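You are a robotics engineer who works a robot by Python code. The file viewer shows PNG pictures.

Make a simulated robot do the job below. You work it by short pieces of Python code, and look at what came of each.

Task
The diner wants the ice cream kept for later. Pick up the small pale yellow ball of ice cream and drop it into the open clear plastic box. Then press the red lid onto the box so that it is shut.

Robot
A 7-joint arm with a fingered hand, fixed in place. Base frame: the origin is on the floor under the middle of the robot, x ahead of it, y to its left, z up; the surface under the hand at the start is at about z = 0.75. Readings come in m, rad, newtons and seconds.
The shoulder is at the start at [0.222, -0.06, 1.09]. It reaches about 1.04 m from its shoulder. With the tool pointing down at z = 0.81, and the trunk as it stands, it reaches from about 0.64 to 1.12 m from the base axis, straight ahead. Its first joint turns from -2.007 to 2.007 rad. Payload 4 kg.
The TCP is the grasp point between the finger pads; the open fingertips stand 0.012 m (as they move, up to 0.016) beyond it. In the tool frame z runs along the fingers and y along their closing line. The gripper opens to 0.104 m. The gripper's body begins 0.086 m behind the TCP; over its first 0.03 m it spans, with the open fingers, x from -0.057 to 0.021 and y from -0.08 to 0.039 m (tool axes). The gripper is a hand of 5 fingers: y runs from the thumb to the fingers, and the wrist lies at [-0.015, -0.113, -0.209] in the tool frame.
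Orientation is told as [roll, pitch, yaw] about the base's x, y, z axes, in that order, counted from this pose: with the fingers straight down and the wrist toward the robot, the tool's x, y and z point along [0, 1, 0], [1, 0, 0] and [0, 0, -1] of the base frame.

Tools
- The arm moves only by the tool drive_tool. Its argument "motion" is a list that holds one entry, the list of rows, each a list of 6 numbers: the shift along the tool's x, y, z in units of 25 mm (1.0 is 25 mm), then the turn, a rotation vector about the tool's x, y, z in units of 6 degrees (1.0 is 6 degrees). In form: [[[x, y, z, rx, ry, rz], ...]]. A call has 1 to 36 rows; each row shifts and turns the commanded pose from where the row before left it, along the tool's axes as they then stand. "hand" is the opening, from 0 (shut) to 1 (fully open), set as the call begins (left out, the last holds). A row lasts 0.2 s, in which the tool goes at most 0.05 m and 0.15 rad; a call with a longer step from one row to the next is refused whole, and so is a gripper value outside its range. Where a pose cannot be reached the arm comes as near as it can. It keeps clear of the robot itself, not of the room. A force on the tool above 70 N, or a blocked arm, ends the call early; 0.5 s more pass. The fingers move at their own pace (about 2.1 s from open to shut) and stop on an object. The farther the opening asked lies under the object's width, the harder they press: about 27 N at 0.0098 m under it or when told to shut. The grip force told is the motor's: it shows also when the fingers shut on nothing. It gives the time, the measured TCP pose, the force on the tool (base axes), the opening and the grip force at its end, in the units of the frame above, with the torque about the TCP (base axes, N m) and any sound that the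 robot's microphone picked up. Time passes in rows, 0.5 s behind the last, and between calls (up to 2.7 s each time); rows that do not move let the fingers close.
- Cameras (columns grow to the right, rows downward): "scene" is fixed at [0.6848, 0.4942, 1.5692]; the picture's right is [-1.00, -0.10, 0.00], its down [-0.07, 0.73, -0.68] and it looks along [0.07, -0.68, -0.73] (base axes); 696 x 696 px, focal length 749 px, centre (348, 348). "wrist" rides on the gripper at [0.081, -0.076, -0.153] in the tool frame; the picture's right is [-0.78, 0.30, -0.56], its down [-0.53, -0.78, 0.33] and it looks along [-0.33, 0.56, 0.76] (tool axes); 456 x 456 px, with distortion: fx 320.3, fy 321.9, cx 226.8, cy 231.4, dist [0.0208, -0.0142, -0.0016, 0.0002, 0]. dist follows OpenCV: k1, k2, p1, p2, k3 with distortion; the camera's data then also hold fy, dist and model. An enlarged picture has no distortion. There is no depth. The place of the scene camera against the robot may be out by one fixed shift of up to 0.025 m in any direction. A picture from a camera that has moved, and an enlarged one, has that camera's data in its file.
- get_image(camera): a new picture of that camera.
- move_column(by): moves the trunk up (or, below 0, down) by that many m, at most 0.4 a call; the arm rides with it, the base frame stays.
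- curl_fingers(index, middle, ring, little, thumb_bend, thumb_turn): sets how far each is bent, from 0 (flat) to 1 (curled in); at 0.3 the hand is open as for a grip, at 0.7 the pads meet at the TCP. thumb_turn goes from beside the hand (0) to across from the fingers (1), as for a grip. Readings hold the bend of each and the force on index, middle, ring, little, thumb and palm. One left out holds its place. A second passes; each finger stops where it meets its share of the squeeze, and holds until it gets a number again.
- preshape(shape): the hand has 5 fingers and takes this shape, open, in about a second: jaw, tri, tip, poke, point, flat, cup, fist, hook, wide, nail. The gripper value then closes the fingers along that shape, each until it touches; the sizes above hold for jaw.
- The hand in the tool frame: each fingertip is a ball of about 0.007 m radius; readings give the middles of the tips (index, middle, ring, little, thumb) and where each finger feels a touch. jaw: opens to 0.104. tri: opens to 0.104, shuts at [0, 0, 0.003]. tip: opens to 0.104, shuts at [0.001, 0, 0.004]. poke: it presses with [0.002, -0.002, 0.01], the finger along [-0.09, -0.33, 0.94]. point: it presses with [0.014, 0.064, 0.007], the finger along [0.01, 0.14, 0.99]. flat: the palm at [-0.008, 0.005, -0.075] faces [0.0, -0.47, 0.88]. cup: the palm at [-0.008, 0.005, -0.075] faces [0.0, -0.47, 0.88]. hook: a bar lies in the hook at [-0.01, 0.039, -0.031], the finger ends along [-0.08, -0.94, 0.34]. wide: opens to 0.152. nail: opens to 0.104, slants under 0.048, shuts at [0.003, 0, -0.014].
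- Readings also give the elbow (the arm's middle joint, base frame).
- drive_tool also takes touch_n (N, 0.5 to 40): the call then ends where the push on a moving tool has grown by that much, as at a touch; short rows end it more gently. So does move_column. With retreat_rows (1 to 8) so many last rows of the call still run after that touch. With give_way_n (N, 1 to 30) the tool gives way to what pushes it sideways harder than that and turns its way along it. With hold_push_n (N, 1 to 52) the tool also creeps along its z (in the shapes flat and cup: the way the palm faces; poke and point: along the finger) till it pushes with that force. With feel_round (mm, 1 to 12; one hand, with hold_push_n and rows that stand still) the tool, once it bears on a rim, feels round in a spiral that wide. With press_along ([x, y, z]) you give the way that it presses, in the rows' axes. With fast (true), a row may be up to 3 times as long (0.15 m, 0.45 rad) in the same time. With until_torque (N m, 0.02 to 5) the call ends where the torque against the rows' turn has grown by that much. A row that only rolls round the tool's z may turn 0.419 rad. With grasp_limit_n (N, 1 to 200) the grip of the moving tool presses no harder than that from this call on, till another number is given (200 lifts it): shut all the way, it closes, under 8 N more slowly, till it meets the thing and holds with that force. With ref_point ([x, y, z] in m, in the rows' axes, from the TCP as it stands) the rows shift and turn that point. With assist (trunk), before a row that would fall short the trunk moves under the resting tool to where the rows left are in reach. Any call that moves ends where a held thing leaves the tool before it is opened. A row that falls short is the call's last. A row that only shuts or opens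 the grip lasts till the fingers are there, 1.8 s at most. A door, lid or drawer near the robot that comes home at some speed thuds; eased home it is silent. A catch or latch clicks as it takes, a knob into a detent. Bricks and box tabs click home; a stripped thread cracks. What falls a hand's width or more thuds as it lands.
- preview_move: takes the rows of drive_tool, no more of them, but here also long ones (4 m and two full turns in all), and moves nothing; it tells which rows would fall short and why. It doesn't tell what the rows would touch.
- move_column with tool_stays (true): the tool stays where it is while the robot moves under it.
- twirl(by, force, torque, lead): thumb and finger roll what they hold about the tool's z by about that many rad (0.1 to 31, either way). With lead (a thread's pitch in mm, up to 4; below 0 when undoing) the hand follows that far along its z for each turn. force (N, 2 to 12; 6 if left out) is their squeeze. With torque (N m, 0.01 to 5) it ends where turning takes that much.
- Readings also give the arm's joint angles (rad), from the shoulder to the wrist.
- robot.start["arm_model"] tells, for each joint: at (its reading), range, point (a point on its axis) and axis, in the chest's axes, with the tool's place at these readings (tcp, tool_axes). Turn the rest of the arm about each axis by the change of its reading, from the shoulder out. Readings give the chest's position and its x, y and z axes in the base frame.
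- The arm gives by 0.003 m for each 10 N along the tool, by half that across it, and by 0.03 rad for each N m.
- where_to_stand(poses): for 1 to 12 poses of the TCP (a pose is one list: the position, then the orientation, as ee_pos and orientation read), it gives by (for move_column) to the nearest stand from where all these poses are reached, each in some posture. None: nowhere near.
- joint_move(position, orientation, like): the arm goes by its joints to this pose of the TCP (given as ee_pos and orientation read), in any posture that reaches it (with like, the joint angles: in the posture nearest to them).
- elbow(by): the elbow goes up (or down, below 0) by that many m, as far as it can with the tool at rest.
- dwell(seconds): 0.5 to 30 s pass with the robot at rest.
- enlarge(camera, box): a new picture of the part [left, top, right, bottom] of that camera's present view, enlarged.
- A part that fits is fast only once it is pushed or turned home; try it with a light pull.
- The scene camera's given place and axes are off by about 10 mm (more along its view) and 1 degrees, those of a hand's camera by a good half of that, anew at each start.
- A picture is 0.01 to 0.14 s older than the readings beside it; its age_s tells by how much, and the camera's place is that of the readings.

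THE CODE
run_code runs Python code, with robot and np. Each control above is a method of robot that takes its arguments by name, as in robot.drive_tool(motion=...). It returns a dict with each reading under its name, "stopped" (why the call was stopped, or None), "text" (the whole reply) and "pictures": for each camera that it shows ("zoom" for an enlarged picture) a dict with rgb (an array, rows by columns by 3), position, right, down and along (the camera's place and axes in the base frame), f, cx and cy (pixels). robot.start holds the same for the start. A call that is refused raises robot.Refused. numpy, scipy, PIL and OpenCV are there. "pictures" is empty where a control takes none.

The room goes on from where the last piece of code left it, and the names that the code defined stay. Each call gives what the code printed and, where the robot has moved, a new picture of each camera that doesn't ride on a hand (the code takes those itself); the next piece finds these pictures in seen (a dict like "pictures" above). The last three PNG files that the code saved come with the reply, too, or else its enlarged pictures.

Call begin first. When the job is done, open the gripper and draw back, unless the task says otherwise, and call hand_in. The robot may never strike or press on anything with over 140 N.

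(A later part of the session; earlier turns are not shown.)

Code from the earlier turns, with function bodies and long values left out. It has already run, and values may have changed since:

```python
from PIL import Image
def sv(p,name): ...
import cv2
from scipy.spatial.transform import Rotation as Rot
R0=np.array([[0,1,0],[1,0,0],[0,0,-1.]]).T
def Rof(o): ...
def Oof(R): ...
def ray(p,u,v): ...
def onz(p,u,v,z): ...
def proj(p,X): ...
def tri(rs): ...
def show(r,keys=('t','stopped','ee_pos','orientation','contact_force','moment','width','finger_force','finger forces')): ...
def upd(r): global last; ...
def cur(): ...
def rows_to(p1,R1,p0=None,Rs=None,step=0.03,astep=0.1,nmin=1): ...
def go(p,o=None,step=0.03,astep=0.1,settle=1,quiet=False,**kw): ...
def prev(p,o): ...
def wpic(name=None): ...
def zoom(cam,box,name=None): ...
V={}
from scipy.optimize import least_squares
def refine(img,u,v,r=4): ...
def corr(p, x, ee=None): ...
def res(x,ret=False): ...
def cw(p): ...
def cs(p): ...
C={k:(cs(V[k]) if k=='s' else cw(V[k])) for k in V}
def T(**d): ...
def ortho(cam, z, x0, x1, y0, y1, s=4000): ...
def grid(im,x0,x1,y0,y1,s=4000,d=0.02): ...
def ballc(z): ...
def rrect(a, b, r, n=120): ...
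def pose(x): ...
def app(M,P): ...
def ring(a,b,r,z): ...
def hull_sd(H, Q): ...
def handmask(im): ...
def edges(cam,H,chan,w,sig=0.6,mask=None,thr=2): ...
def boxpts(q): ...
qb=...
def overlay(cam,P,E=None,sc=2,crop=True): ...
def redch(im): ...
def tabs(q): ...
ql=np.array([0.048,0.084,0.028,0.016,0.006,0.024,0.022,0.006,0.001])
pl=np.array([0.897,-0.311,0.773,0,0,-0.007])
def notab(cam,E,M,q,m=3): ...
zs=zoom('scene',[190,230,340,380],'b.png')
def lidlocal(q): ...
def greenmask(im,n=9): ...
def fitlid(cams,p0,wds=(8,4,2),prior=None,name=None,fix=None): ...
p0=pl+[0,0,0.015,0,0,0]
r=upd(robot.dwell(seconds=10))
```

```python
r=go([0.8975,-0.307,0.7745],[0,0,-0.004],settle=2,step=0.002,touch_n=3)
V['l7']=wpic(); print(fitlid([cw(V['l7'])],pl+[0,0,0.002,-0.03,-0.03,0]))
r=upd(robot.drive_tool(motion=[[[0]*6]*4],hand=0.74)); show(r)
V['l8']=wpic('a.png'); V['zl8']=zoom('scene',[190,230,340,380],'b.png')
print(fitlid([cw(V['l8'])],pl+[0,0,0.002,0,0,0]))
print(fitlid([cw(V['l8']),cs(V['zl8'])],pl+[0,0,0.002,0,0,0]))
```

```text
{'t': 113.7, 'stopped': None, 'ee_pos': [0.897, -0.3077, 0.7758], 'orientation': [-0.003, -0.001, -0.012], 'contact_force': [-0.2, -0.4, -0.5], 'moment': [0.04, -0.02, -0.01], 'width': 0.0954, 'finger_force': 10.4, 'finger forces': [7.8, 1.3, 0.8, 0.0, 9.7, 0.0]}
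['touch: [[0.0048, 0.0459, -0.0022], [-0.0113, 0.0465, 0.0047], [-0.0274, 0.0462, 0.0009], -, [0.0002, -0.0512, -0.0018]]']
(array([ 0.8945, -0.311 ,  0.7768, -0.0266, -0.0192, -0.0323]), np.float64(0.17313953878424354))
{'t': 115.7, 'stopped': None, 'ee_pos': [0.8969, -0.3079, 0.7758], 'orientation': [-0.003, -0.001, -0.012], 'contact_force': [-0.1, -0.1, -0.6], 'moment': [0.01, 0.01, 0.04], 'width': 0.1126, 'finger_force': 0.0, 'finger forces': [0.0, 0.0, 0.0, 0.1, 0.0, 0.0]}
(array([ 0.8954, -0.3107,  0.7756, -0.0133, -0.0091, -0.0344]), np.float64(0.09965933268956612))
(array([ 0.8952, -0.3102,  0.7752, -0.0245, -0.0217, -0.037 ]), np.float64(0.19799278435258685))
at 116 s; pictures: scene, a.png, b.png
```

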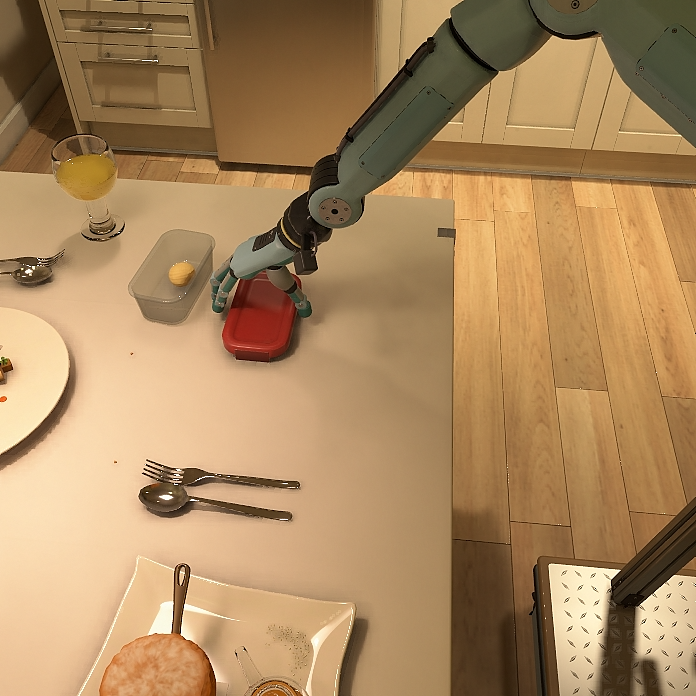

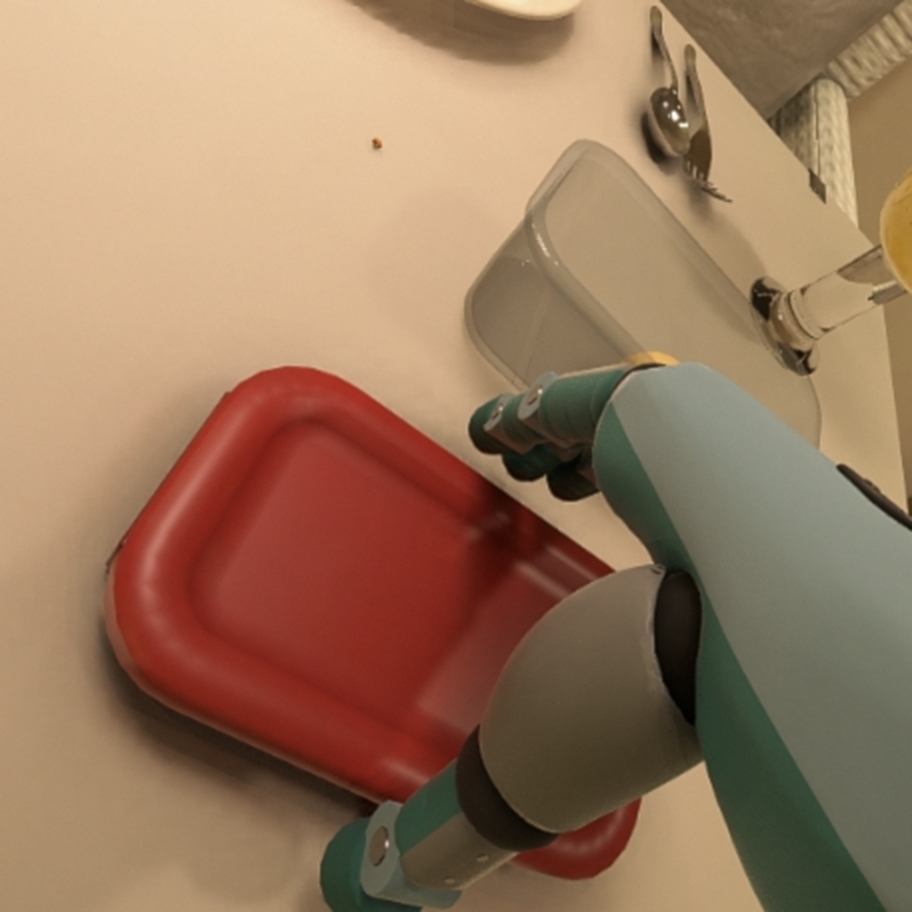

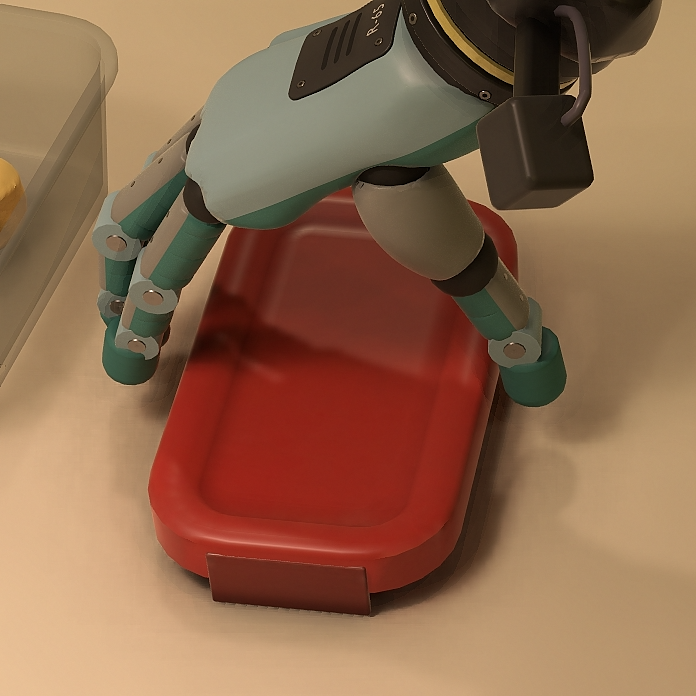

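```python
r=go([0.896,-0.3095,0.7715],[0,0,-0.027],settle=2,step=0.003)
r=upd(robot.drive_tool(motion=[[[0]*6]*8],hand=0.55,grasp_limit_n=4)); show(r); print(r['fingertips'])
def inhand(p,ee):
    M=np.eye(4); M[:3,:3]=ee[1]@R0.T; M[:3,3]=ee[0]
    L=np.linalg.inv(M)@pose(p); return np.r_[L[:3,3],Rot.from_matrix(L[:3,:3]).as_euler('xyz')]
def frominhand(h,ee):
    M=np.eye(4); M[:3,:3]=ee[1]@R0.T; M[:3,3]=ee[0]
    L=M@pose(h); return np.r_[L[:3,3],Rot.from_matrix(L[:3,:3]).as_euler('xyz')]
V['m0']=wpic(); p,e=fitlid([cw(V['m0'])],[0.8954,-0.3107,0.7756,-0.01,-0.01,-0.034]); H0=inhand(p,cur()); print(p,H0,e)
r=go([0.896,-0.3095,0.786],[0,0,-0.027],settle=2,step=0.003)
V['m1']=wpic(); p,e=fitlid([cw(V['m1'])],frominhand(H0,cur())); H1=inhand(p,cur()); print(p,H1,e)
r=upd(robot.dwell(seconds=5)); show(r)
V['m2']=wpic('a.png'); p,e=fitlid([cw(V['m2'])],frominhand(H1,cur())); H2=inhand(p,cur()); print(p,H2,e)
V['zm2']=zoom('scene',[190,230,340,380],'b.png')
```

```text
{'t': 116.6, 'stopped': None, 'ee_pos': [0.8962, -0.31, 0.7705], 'orientation': [0.006, 0.001, -0.023], 'contact_force': [0.5, 0.0, 0.7], 'moment': [-0.01, 0.02, -0.01], 'width': 0.1126, 'finger_force': 0.0, 'finger forces': [0.0, 0.0, 0.0, 0.0, 0.0, 0.1]}
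{'t': 119.0, 'stopped': None, 'ee_pos': [0.8967, -0.31, 0.771], 'orientation': [0.007, 0.003, -0.021], 'contact_force': [0.0, 0.1, 1.0], 'moment': [-0.01, 0.05, 0.02], 'width': 0.0938, 'finger_force': 4.1, 'finger forces': [3.4, 2.0, 0.5, 0.1, 5.9, 0.0]}
['touch: [[0.0062, 0.0465, 0.0008], [-0.0111, 0.0467, 0.0038], [-0.0276, 0.0473, -0.0006], -, [0.0004, -0.0508, -0.0044]]']
[[0.0058, 0.0504, 0.0025], [-0.0111, 0.052, 0.0043], [-0.0279, 0.0537, 0.0], [-0.0427, 0.0457, -0.0139], [0.0, -0.0585, 0.0022]]
[ 0.8944 -0.31    0.7757 -0.0073 -0.0274 -0.0271] [-0.0023 -0.      0.0047 -0.0143 -0.0304 -0.0059] 0.18850414699672646
{'t': 120.7, 'stopped': None, 'ee_pos': [0.8968, -0.3081, 0.7853], 'orientation': [-0.002, -0.006, -0.029], 'contact_force': [0.6, -0.4, -0.4], 'moment': [0.01, -0.01, 0.03], 'width': 0.0934, 'finger_force': 4.3, 'finger forces': [3.3, 2.1, 0.4, 0.0, 5.6, 0.0]}
['touch: [[0.0065, 0.0463, 0.0002], [-0.0114, 0.0469, 0.0038], [-0.0278, 0.0469, 0.0002], -, [0.0006, -0.0507, -0.0043]]']
[ 0.8951 -0.3101  0.789   0.006  -0.0588 -0.041 ] [-0.0016 -0.002   0.0037  0.0079 -0.0528 -0.0121] 0.1389035138179313
{'t': 125.7, 'stopped': None, 'ee_pos': [0.8965, -0.3078, 0.7852], 'orientation': [-0.002, -0.006, -0.029], 'contact_force': [-0.1, -1.3, -0.6], 'moment': [-0.01, -0.01, -0.02], 'width': 0.0934, 'finger_force': 4.2, 'finger forces': [3.4, 2.1, 0.4, 0.0, 5.6, 0.1]}
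['touch: [[0.0057, 0.0467, 0.0], [-0.0109, 0.0468, 0.0036], [-0.0282, 0.0471, -0.0001], -, [0.0005, -0.0514, -0.0041]]']
[ 0.895  -0.3098  0.789   0.0109 -0.0496 -0.0417] [-0.0014 -0.0021  0.0038  0.0128 -0.0436 -0.0128] 0.13470824791616384
at 126 s; pictures: scene, a.png, b.png
```

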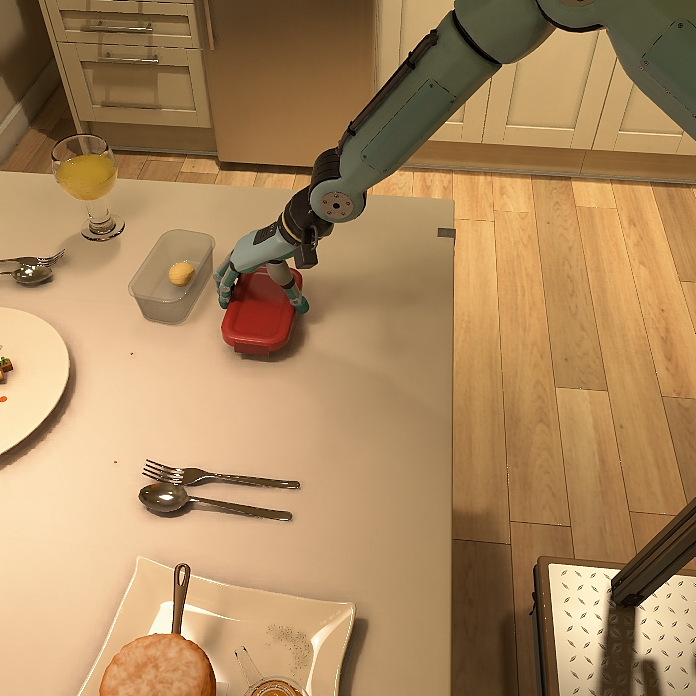

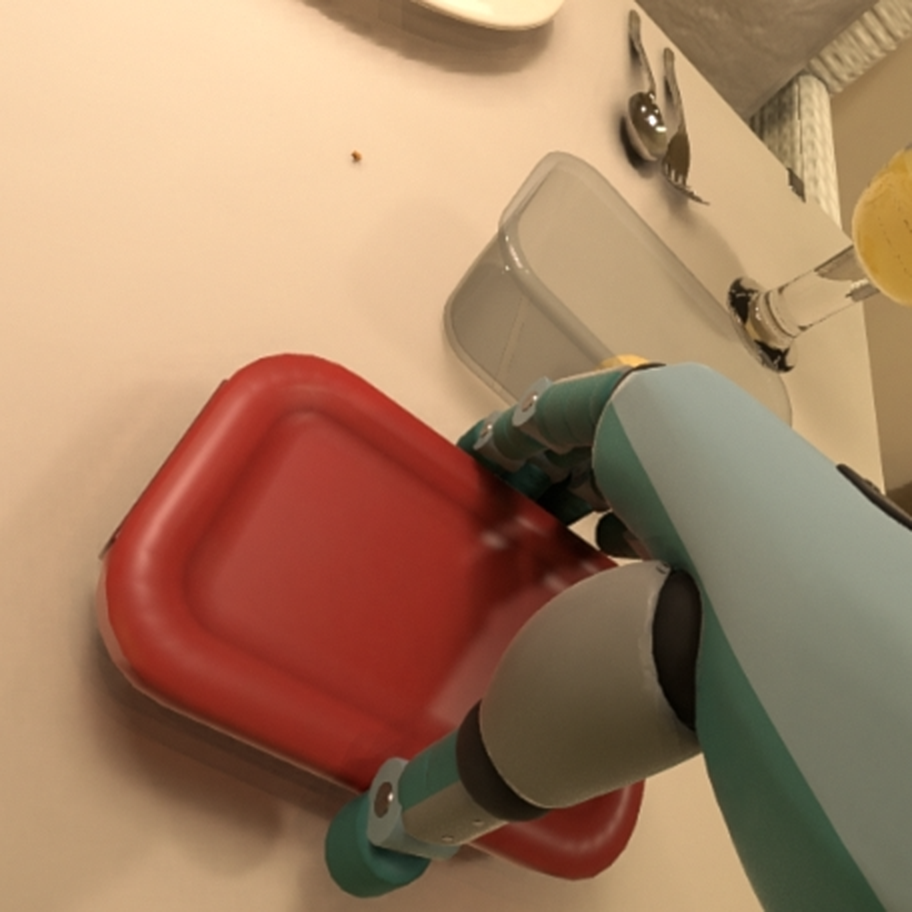

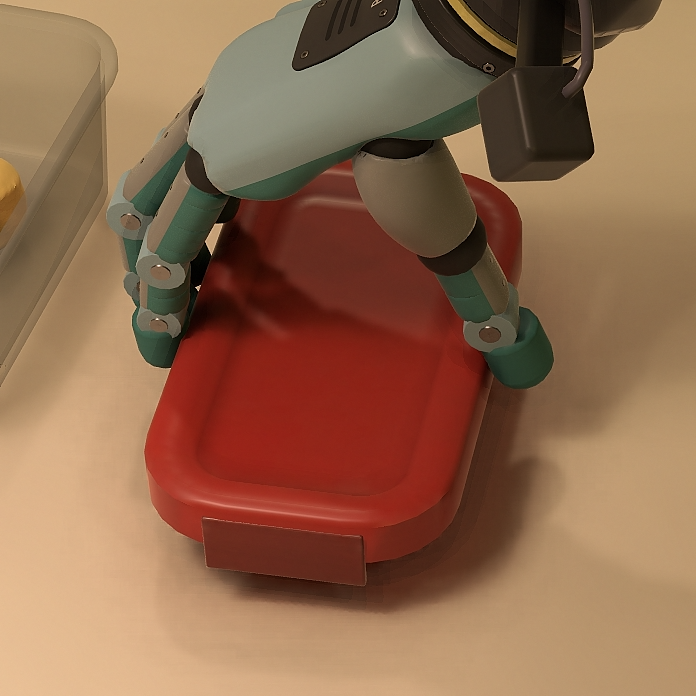

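```python
def fitbox(cams,q0,wds=(4,2.5,2),free=(0,1,2,3),masks=None,name=None):
    q=np.array(q0,float); free=list(free)
    for wd in wds:
        Es=[]
        for i,cam in enumerate(cams):
            d=np.linalg.norm(cam['position']-[q[0],q[1],q[3]]); sc=max(1,cam['f']/d/1200)
            im=cam['rgb'].astype(float)
            m=(im[...,1]>0.95*im[...,0])|(im.sum(2)<150)|(im[...,1]<0.5*im[...,0])
            m=cv2.dilate(m.astype('u1'),np.ones((7,7)))>0
            Es.append(edges(cam,proj(cam,boxpts(q)),im[...,0],wd*sc,0.6*sc**.5,m,thr=1.5/sc))
        def f(x):
            qq=q.copy();qq[free]=x; qq[11]=q[11]+qq[3]-q[3]; P=boxpts(qq)
            return np.concatenate([hull_sd(proj(c,P),e)/c['f']*np.linalg.norm(c['position']-[q[0],q[1],q[3]])*1000 for c,e in zip(cams,Es)])
        s=least_squares(f,q[free],x_scale=0.001,loss='cauchy',f_scale=0.4); z0=q[3]; q[free]=s.x; q[11]+=q[3]-z0
    if name: Image.fromarray(np.hstack([overlay(c,boxpts(q),e,2) for c,e in zip(cams,Es)])).save(name)
    return q,np.median(np.abs(s.fun))
for k in ['h7','h8','h9','b1','b2','l1','l8','m2']:
    q,e=fitbox([cw(V[k])],qb); print(k,q[:4],e)
print(fitbox([C['zb']],qb,free=(0,1,2))[0][:4],fitbox([C['zb2']],qb,free=(0,1,2))[0][:4])
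q,e=fitbox([cw(V[k]) for k in ['h9','b1','b2','l1','l8','m2']],qb); print(q[:4],e)
r=go([0.897,-0.309,0.86],[0,0.01,-0.03],settle=0,step=0.008)
r=go([1.042,-0.3555,0.858],[0,0.02,-0.145],settle=1,step=0.008)
r=go([1.042,-0.3555,0.843],[0,0.02,-0.145],settle=3,step=0.004)
V['n0']=wpic('a.png'); V['zn0']=zoom('scene',[105,195,245,335],'b.png')
p,e=fitlid([cw(V['n0'])],frominhand(H2,cur())); print(p,inhand(p,cur()),e)
p,e=fitlid([cw(V['n0']),cs(V['zn0'])],frominhand(H2,cur())); print(p,inhand(p,cur()),e)
```

```text
h7 [ 1.0407 -0.3565 -0.1515  0.8129] 0.09900768969194407
h8 [ 1.0408 -0.3574 -0.1532  0.8105] 0.1497857174788852
h9 [ 1.0399 -0.3556 -0.147   0.8118] 0.16069892395566326
b1 [ 1.0406 -0.3569 -0.1511  0.8116] 0.18557695475100933
b2 [ 1.0408 -0.356  -0.1464  0.809 ] 0.10345377249751858
l1 [ 1.0404 -0.358  -0.1523  0.8101] 0.08976908241641075
l8 [ 1.0403 -0.358  -0.1511  0.8096] 0.15356796917786406
m2 [ 1.0418 -0.3577 -0.1503  0.8089] 0.08623795429306856
[ 1.0397 -0.3568 -0.1553  0.8091] [ 1.0393 -0.3566 -0.1534  0.8091]
[ 1.0407 -0.3577 -0.1487  0.8095] 0.40521756487934335
{'t': 128.2, 'stopped': None, 'ee_pos': [0.8963, -0.3109, 0.8625], 'orientation': [-0.003, 0.013, -0.031], 'contact_force': [0.2, -0.4, -0.2], 'moment': [0.04, 0.01, -0.06], 'width': 0.0936, 'finger_force': 3.6, 'finger forces': [3.4, 2.0, 0.4, 0.1, 5.6, 0.0]}
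['touch: [[0.0055, 0.0471, -0.0002], [-0.0113, 0.0474, 0.0036], [-0.0279, 0.047, -0.0004], -, [0.001, -0.0511, -0.0037]]']
{'t': 132.6, 'stopped': None, 'ee_pos': [1.0425, -0.3544, 0.8583], 'orientation': [0.001, 0.018, -0.149], 'contact_force': [0.3, 0.4, -0.3], 'moment': [0.01, 0.0, -0.02], 'width': 0.0955, 'finger_force': 4.4, 'finger forces': [3.5, 2.2, 0.5, 0.1, 5.6, 0.0]}
['touch: [[0.0067, 0.047, 0.0005], [-0.0114, 0.0468, 0.0046], [-0.0283, 0.0469, -0.0003], -, [0.0006, -0.0505, -0.0045]]']
{'t': 134.1, 'stopped': None, 'ee_pos': [1.0429, -0.3555, 0.8419], 'orientation': [0.0, 0.018, -0.149], 'contact_force': [0.7, -0.3, 0.8], 'moment': [-0.05, -0.01, -0.02], 'width': 0.0887, 'finger_force': 4.0, 'finger forces': [3.3, 2.2, 0.6, 0.0, 6.2, 0.0]}
['touch: [[0.0057, 0.047, -0.0005], [-0.0117, 0.0467, 0.0041], [-0.0271, 0.0465, -0.0003], -, [0.0014, -0.0504, -0.0049]]']
[ 1.0416 -0.3569  0.8468  0.0156 -0.0133 -0.1671] [-0.0012 -0.0016  0.0049  0.0159 -0.0313 -0.0181] 0.09442148079133546
[ 1.0405 -0.3604  0.8445  0.0328 -0.0678 -0.1646] [-0.0017 -0.0052  0.0025  0.0331 -0.0858 -0.0156] 0.18476016680662638
at 134 s; pictures: scene, a.png, b.png
```

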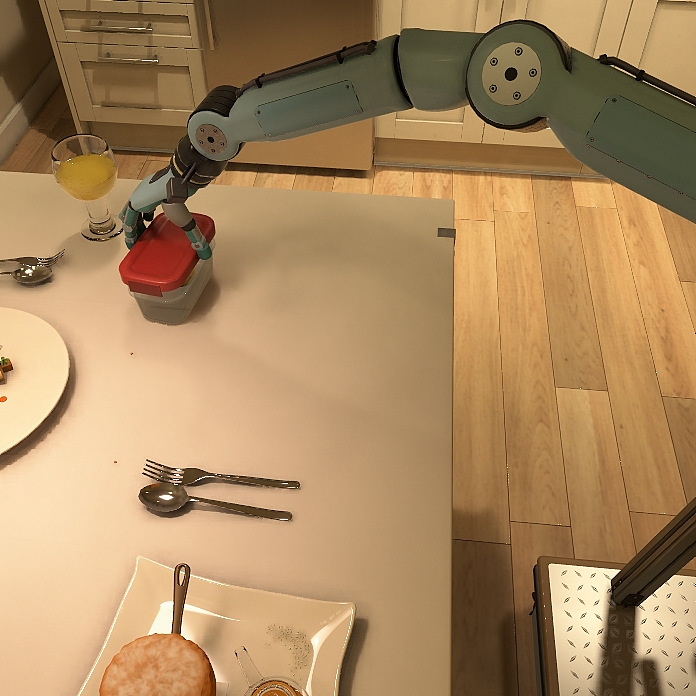

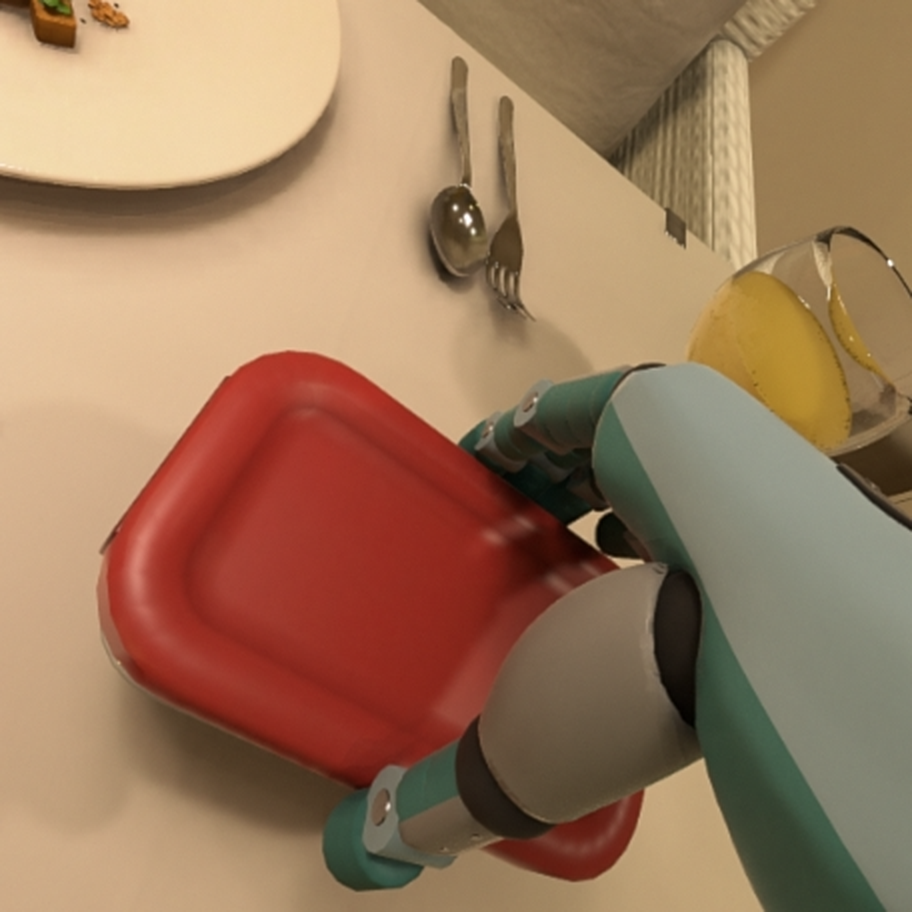

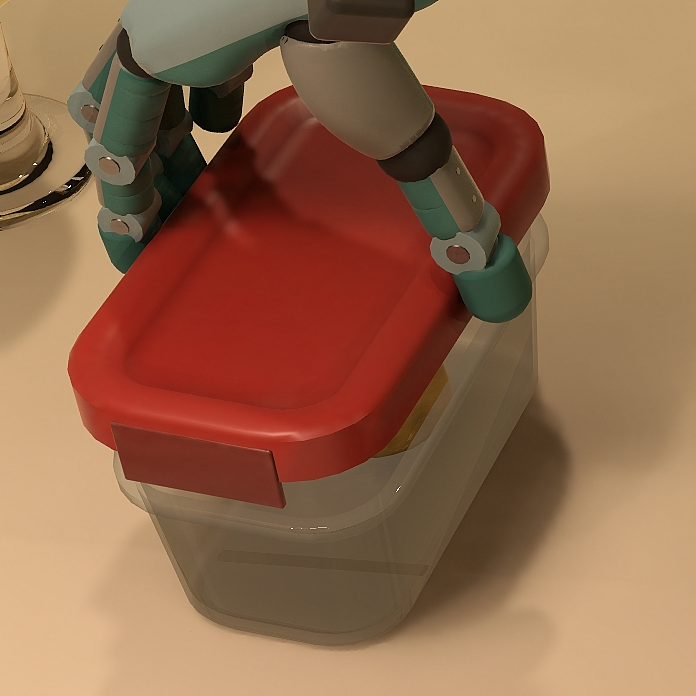

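```python
# refine lid model with taper, using on-table views, each with own small shift
def lidlocal2(q):
    a,b,r,h,t,rr=q
    P=[ring(a,b,r,-h)]
    for u in np.linspace(0,np.pi/2,4):
        d=t+rr*(1-np.cos(u)); P.append(ring(a-d,b-d,r-d,-rr+rr*np.sin(u)))
    return np.vstack(P)
C['l1']=cw(V['l1']);C['l2']=cw(V['l2'])
ks=['w1','w3','w4','w5','z0','zl','b2','l1','l2']
q2=np.array([0.0485,0.085,0.029,0.018,0.001,0.003]); p2=np.array([0.8973,-0.3108,0.775,-0.004]); off=np.zeros((len(ks),4))
for wd in (3,2):
    Es=[]
    for i,k in enumerate(ks):
        cam=C[k]; pp=p2+off[i]; M=pose([*pp[:3],0,0,pp[3]]); sc=max(1,cam['f']/np.linalg.norm(cam['position']-p2[:3])/1500)
        e=edges(cam,proj(cam,app(M,lidlocal2(q2))),redch(cam['rgb']),wd*sc,0.6*sc**.5,greenmask(cam['rgb'],int(3*sc)*2+1),thr=5/sc)
        Es.append(notab(cam,e,M,ql,2*sc))
    def f(x):
        L=lidlocal2(x[:6]); o=x[10:].reshape(-1,4); r=[]
        for i,k in enumerate(ks):
            pp=x[6:10]+o[i]; c=C[k]
            r.append(hull_sd(proj(c,app(pose([*pp[:3],0,0,pp[3]]),L)),Es[i])/c['f']*np.linalg.norm(c['position']-p2[:3])*1000)
        return np.r_[np.concatenate(r),(o/[.001,.001,.001,.004]).ravel()*0.5,(x[5]-0.003)*300]
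    s=least_squares(f,np.r_[q2,p2,off.ravel()],x_scale=0.001,loss='cauchy',f_scale=0.4)
    q2,p2,off=s.x[:6],s.x[6:10],s.x[10:].reshape(-1,4); print(q2,p2,np.median(np.abs(s.fun)))
print(dict(zip(ks,off)))
lidlocal=lambda q: lidlocal2(q2)
pp=p2+off[ks.index('zl')]; Mz=pose([*pp[:3],0,0,pp[3]])
TAB=[]
for uv in [(179,567),(385,582),(187,629),(392,645)]:
    o,d=ray(C['zl'],*uv); Mi=np.linalg.inv(Mz); o=app(Mi,o[None])[0]; d=Mi[:3,:3]@d
    TAB.append(o+d*(q2[1]+0.0012-o[1])/d[1])
TAB=np.array(TAB); print(TAB)
print(fitlid([cw(V['l2'])],pl)); print(fitlid([cw(V['l8'])],pl+[0,0,0,0,0,-.03]))
p,e=fitlid([cw(V['n0'])],frominhand(H2,cur())); print(p,inhand(p,cur()),e)
print(proj(cs(V['zn0']),app(pose(p),TAB)))
p,e=fitlid([cs(V['zn0'])],p,prior=np.array([.02,.002,.02,.1,.1,.1]),name='a.png'); print(p,e)
print(proj(cs(V['zn0']),app(pose(p),TAB)))
```

```text
[ 0.0476  0.0836  0.0282  0.019  -0.0013  0.0025] [ 0.8973 -0.3104  0.7743 -0.0026] 0.06791759715388548
[ 0.0477  0.0838  0.0284  0.0183 -0.0013  0.0023] [ 0.8974 -0.3105  0.7737 -0.0023] 0.08935476615257722
{'w1': array([ 0.0023, -0.0009, -0.002 ,  0.0012]), 'w3': array([-0.0002,  0.0004, -0.0006,  0.0003]), 'w4': array([ 0.0003,  0.0011, -0.0011, -0.0004]), 'w5': array([-0.0006,  0.0008,  0.0002, -0.0008]), 'z0': array([-0.0008, -0.0007,  0.0009, -0.0015]), 'zl': array([-0.0007,  0.0001, -0.0001, -0.0005]), 'b2': array([ 0.0005,  0.0003, -0.0002,  0.0025]), 'l1': array([ 0.0005, -0.0015,  0.0005, -0.0013]), 'l2': array([ 0.0002, -0.0006,  0.002 ,  0.0085])}
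[[ 0.0243  0.085  -0.0034]
 [-0.0252  0.085  -0.0032]
 [ 0.0248  0.085  -0.0255]
 [-0.0251  0.085  -0.0256]]
(array([ 0.8984, -0.3119,  0.7753,  0.0041,  0.011 , -0.0001]), np.float64(0.07802880889290657))
(array([ 0.8962, -0.312 ,  0.7753,  0.003 ,  0.0133, -0.0227]), np.float64(0.06226621489136778))
[ 1.0421 -0.3576  0.8465  0.0212  0.0051 -0.1598] [-0.0005 -0.0022  0.0045  0.0214 -0.0129 -0.0108] 0.07021012028542946
[[102.8897 415.067 ]
 [263.479  443.9924]
 [117.522  473.1506]
 [277.5713 503.2367]]
[ 1.0401 -0.3573  0.8451  0.0332  0.0171 -0.1588] 0.1036457436587097
[[110.3937 418.0642]
 [270.6825 445.3261]
 [125.3422 476.8554]
 [285.1396 505.332 ]]
at 134 s; pictures: a.png
```

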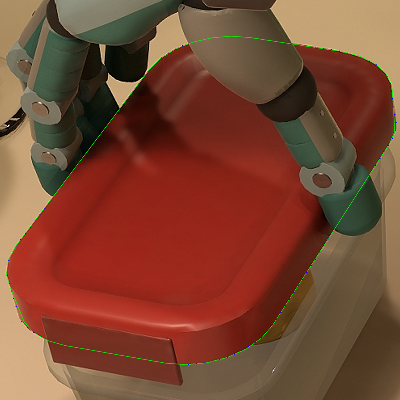

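```python
def meas(tag,H):
    V[tag]=wpic(); V['z'+tag]=zoom('scene',[105,195,245,335],tag+'.png')
    p,e=fitlid([cw(V[tag])],frominhand(H,cur())); Hn=inhand(p,cur()); print('wrist',p,Hn,round(e,2))
    p_,e=fitlid([cs(V['z'+tag])],p-[0.0015,0,0.002,0,0,0],prior=np.array([.02,.002,.02,.1,.1,.1])); print('scene',p_,round(e,2))
    return Hn
Hc=inhand(p if False else np.array([1.0421,-0.3576,0.8465,0.0212,0.0051,-0.1598]),cur())
OR=[-0.017,0.020,-0.141]
r=go([1.0415,-0.355,0.838],OR,settle=3,step=0.002)
Hc=meas('n1',Hc)
r=go([1.0415,-0.355,0.828],OR,settle=3,step=0.0015,touch_n=2)
Hc=meas('n2',Hc)
```

```text
{'t': 135.4, 'stopped': None, 'ee_pos': [1.0403, -0.3551, 0.8378], 'orientation': [-0.018, 0.027, -0.138], 'contact_force': [0.3, -0.2, -0.4], 'moment': [0.0, -0.03, 0.02], 'width': 0.089, 'finger_force': 3.6, 'finger forces': [3.3, 1.8, 0.6, 0.1, 5.5, 0.1]}
['touch: [[0.0061, 0.0466, -0.0007], [-0.011, 0.0467, 0.0041], [-0.0275, 0.0462, 0.0003], -, [0.0012, -0.0502, -0.0052]]']
wrist [ 1.0393 -0.3568  0.8423  0.0036  0.0151 -0.1449] [-0.0008 -0.0019  0.0044  0.0217 -0.0118 -0.0071] 0.07
scene [ 1.0383 -0.3565  0.8412  0.0138  0.024  -0.145 ] 0.1
{'t': 137.6, 'stopped': None, 'ee_pos': [1.0425, -0.3547, 0.8283], 'orientation': [-0.014, 0.02, -0.138], 'contact_force': [0.6, 0.1, -0.4], 'moment': [0.03, 0.02, -0.03], 'width': 0.0889, 'finger_force': 4.0, 'finger forces': [3.2, 1.8, 0.5, 0.1, 5.7, 0.0]}
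['touch: [[0.0065, 0.047, 0.0002], [-0.0097, 0.0472, 0.0039], [-0.0278, 0.0468, 0.0002], -, [0.0015, -0.0512, -0.0054]]']
wrist [ 1.0408 -0.3562  0.833  -0.0039  0.0108 -0.1392] [-0.0016 -0.0018  0.0046  0.0101 -0.0092 -0.0013] 0.07
scene [ 1.0396 -0.356   0.8317  0.0063  0.0169 -0.1393] 0.1
at 138 s; pictures: scene, n1.png, n2.png
```

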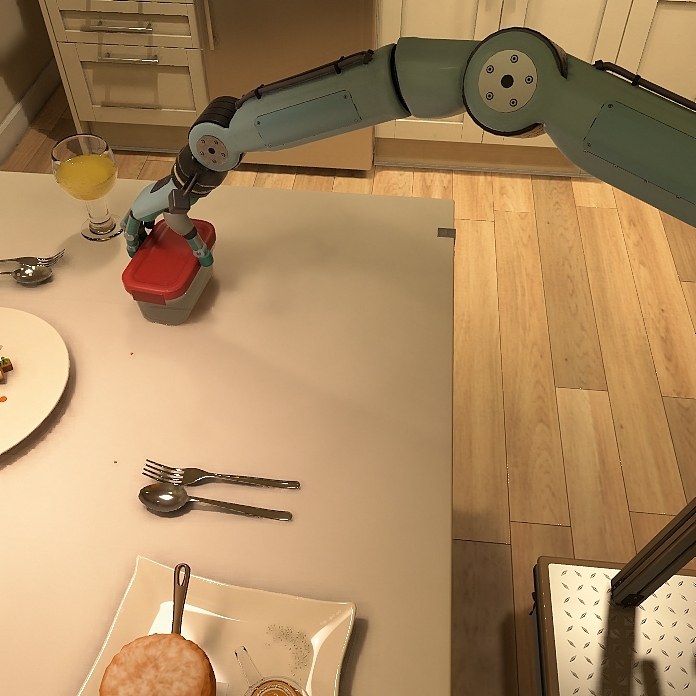

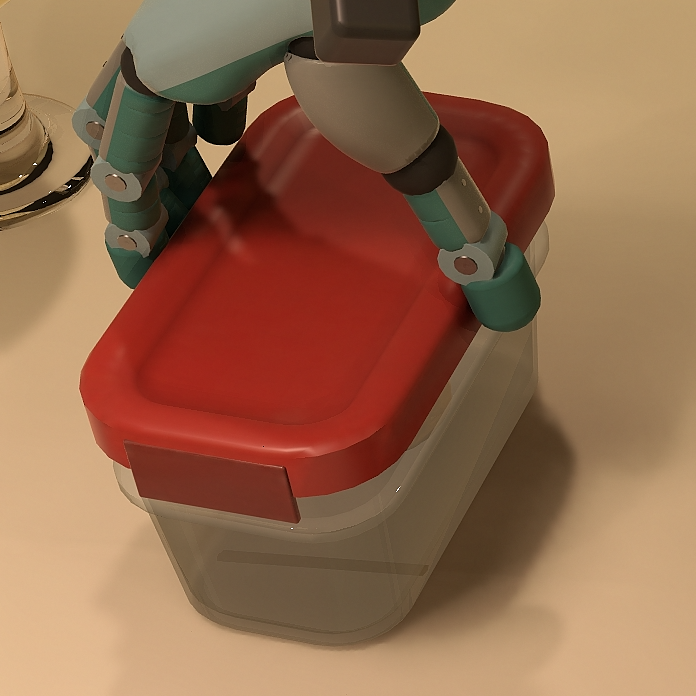

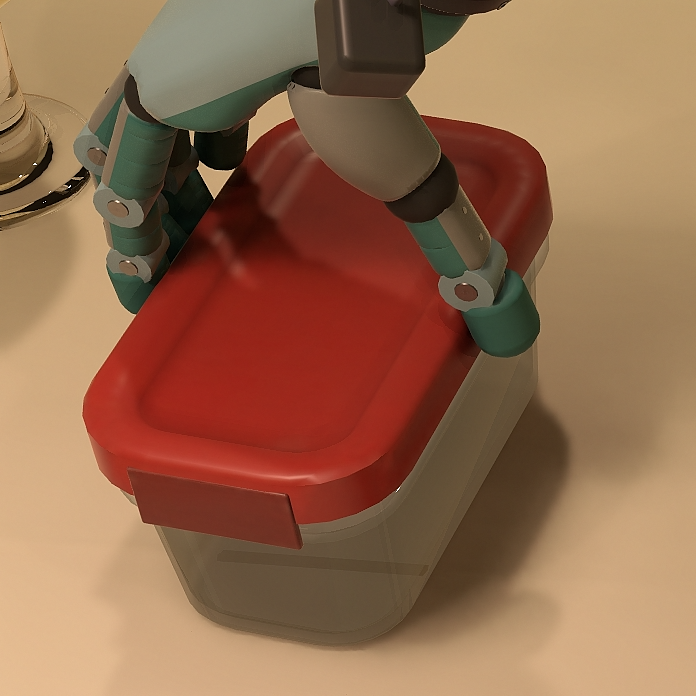

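```python
OR=[-0.013,0.020,-0.148]
r=go([1.0420,-0.3554,0.826],OR,settle=3,step=0.001)
Hc=meas('n3',Hc)
r=go([1.0420,-0.3554,0.810],OR,settle=3,step=0.001,touch_n=2.5)
Hc=meas('n4',Hc)
```

```text
{'t': 138.9, 'stopped': None, 'ee_pos': [1.0413, -0.3544, 0.8246], 'orientation': [-0.015, 0.019, -0.146], 'contact_force': [0.4, 0.0, 0.8], 'moment': [0.01, 0.0, 0.0], 'width': 0.089, 'finger_force': 4.1, 'finger forces': [2.8, 2.0, 1.1, 0.1, 6.1, 0.0]}
['touch: [[0.0054, 0.0469, -0.0001], [-0.0113, 0.0466, 0.004], [-0.028, 0.0469, 0.0002], -, [0.0002, -0.0515, -0.0052]]']
wrist [ 1.0404 -0.3562  0.8295 -0.0131  0.0123 -0.1442] [-0.0007 -0.002   0.0049  0.0018 -0.0067  0.0017] 0.07
scene [ 1.0392 -0.3562  0.8296 -0.0019  0.0198 -0.1459] 0.1
{'t': 143.3, 'stopped': "stopped in row 18: the force on the tool changed by as much as was asked; the commanded pose now lies on the row's line, as far along as the tool got", 'ee_pos': [1.0426, -0.3563, 0.8126], 'orientation': [-0.011, 0.015, -0.154], 'contact_force': [-0.7, 0.2, 0.7], 'moment': [0.01, 0.07, 0.04], 'width': 0.095, 'finger_force': 4.1, 'finger forces': [2.9, 2.2, 0.9, 0.0, 6.3, 0.0]}
['touch: [[0.0066, 0.0467, -0.0016], [-0.0102, 0.0475, 0.004], [-0.0272, 0.0471, -0.0003], -, [0.001, -0.0516, -0.0047]]']
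wrist [ 1.0416 -0.3574  0.8152  0.0068  0.007  -0.1497] [-0.0009 -0.0012  0.0025  0.0177 -0.008   0.0042] 0.07
scene [ 1.0403 -0.3572  0.8147  0.0117  0.0081 -0.1501] 0.08
at 143 s; pictures: scene, n3.png, n4.png
```

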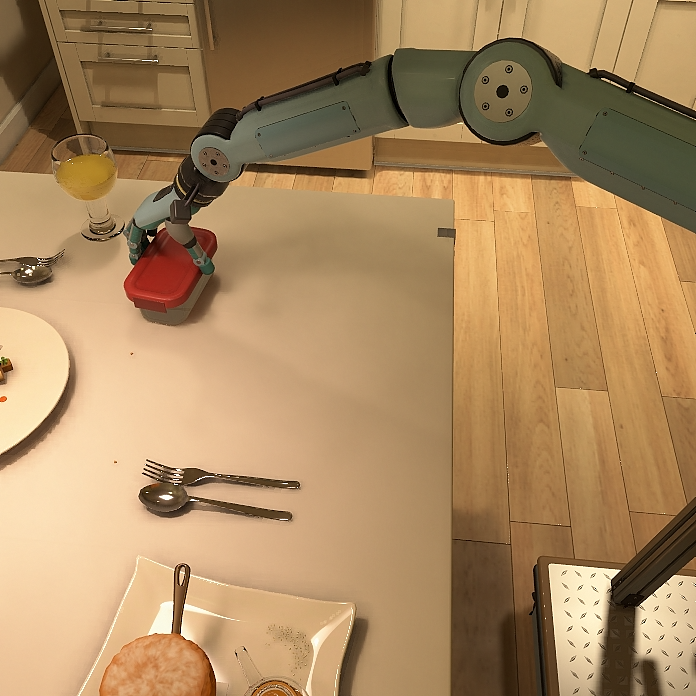

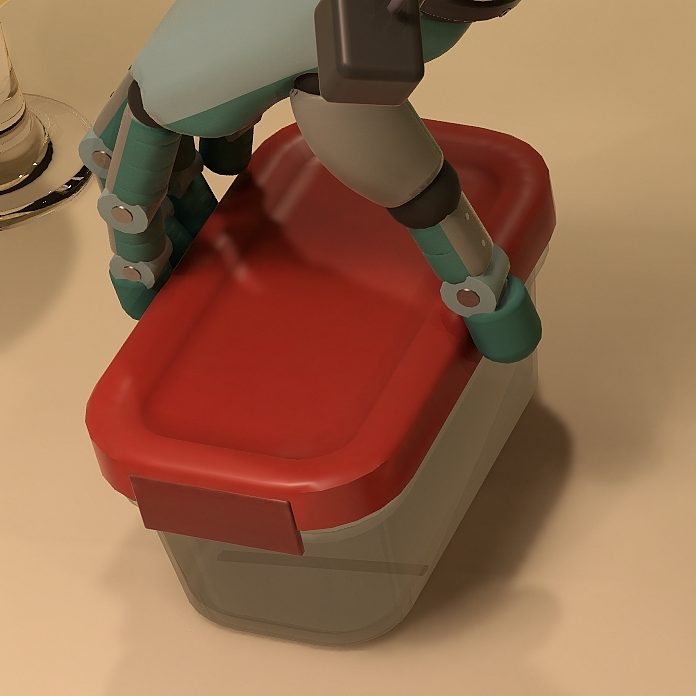

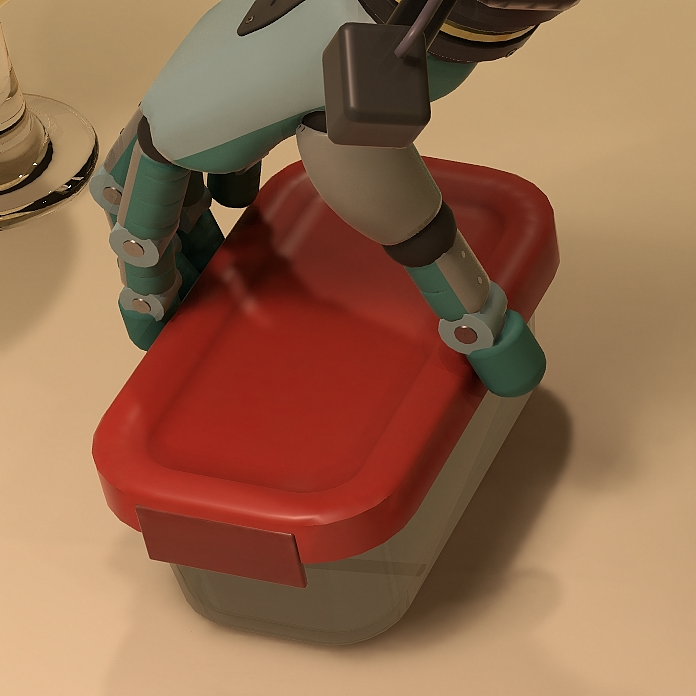

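```python
print(r['text'])
r=upd(robot.drive_tool(motion=[[[0]*6]*4],hand=0.75)); show(r)
V['n5']=wpic(); V['zn5']=zoom('scene',[105,195,245,335],'a.png')
PL=np.array([1.0416,-0.3574,0.8152,0.0068,0.007,-0.1497])
print(fitlid([cw(V['n5'])],PL)); print(fitlid([cs(V['zn5'])],PL,prior=np.array([.02,.002,.02,.1,.1,.1])))
r=go([1.04,-0.356,0.865],[0,0,-0.15],settle=2,step=0.008)
V['n6']=wpic('c.png'); V['zn6']=zoom('scene',[105,195,245,335],'b.png')
print(fitlid([cw(V['n6'])],PL)); print(fitlid([cs(V['zn6'])],PL,prior=np.array([.02,.002,.02,.1,.1,.1])))
```

```text
t: 143.3
ee_pos: [1.0426, -0.3563, 0.8126]
orientation: [-0.011, 0.015, -0.154]
contact_force: [-0.7, 0.2, 0.7]
mean force: [-0.77, 0.23, 1.88]
moment: [0.01, 0.07, 0.04]
width: 0.095
finger_force: 4.1
shape: wide
bend: [0.36, 0.35, 0.35, 0.43, 0.32, 0.97]
finger forces: [2.9, 2.2, 0.9, 0.0, 6.3, 0.0]
fingertips: [[0.0056, 0.0519, 0.0038], [-0.0105, 0.0524, 0.0046], [-0.027, 0.0529, 0.0003], [-0.0427, 0.0457, -0.0139], [-0.0003, -0.0577, 0.0016]]
touch: [[0.0066, 0.0467, -0.0016], [-0.0102, 0.0475, 0.004], [-0.0272, 0.0471, -0.0003], -, [0.001, -0.0516, -0.0047]]
joint angles: [0.571, 1.328, 0.515, 0.794, -0.559, 0.49, -0.024]
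elbow: [0.5855, -0.2698, 1.1601]
joints allow a turn about the tool's z of: [1.047, -0.349]
trunk travel left (down, up): [-0.625, 0.285]
chest position: [0.2234, -0.0006, 1.0889]
chest axes: [[1.0, 0.0, -0.0012], [0.0, 1.0, 0.0008], [0.0012, -0.0008, 1.0]]
stopped in row 18: the force on the tool changed by as much as was asked; the commanded pose now lies on the row's line, as far along as the tool got
{'t': 146.0, 'stopped': None, 'ee_pos': [1.0426, -0.3562, 0.8126], 'orientation': [-0.011, 0.015, -0.153], 'contact_force': [0.2, -0.4, -0.2], 'moment': [-0.02, -0.02, -0.01], 'width': 0.1108, 'finger_force': 0.1, 'finger forces': [0.0, 0.0, 0.0, 0.0, 0.0, 0.1]}
['heard: snap']
(array([ 1.0415, -0.3569,  0.8151,  0.0046,  0.0095, -0.1532]), np.float64(0.08508608309847997))
(array([ 1.0403, -0.3571,  0.8146,  0.0116,  0.0075, -0.1517]), np.float64(0.0753605598844022))
{'t': 147.9, 'stopped': None, 'ee_pos': [1.0401, -0.3557, 0.865], 'orientation': [0.001, 0.002, -0.151], 'contact_force': [-0.5, -1.2, -0.1], 'moment': [0.01, 0.0, 0.0], 'width': 0.1108, 'finger_force': 0.2, 'finger forces': [0.0, 0.0, 0.0, 0.0, 0.1, 0.0]}
(array([ 1.0429, -0.3574,  0.8147,  0.0093,  0.0061, -0.154 ]), np.float64(0.030267616680927686))
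(array([ 1.0397, -0.3559,  0.8159,  0.0098,  0.0119, -0.1528]), np.float64(0.04266925712324991))
at 148 s; pictures: scene, a.png, c.png, b.png
```

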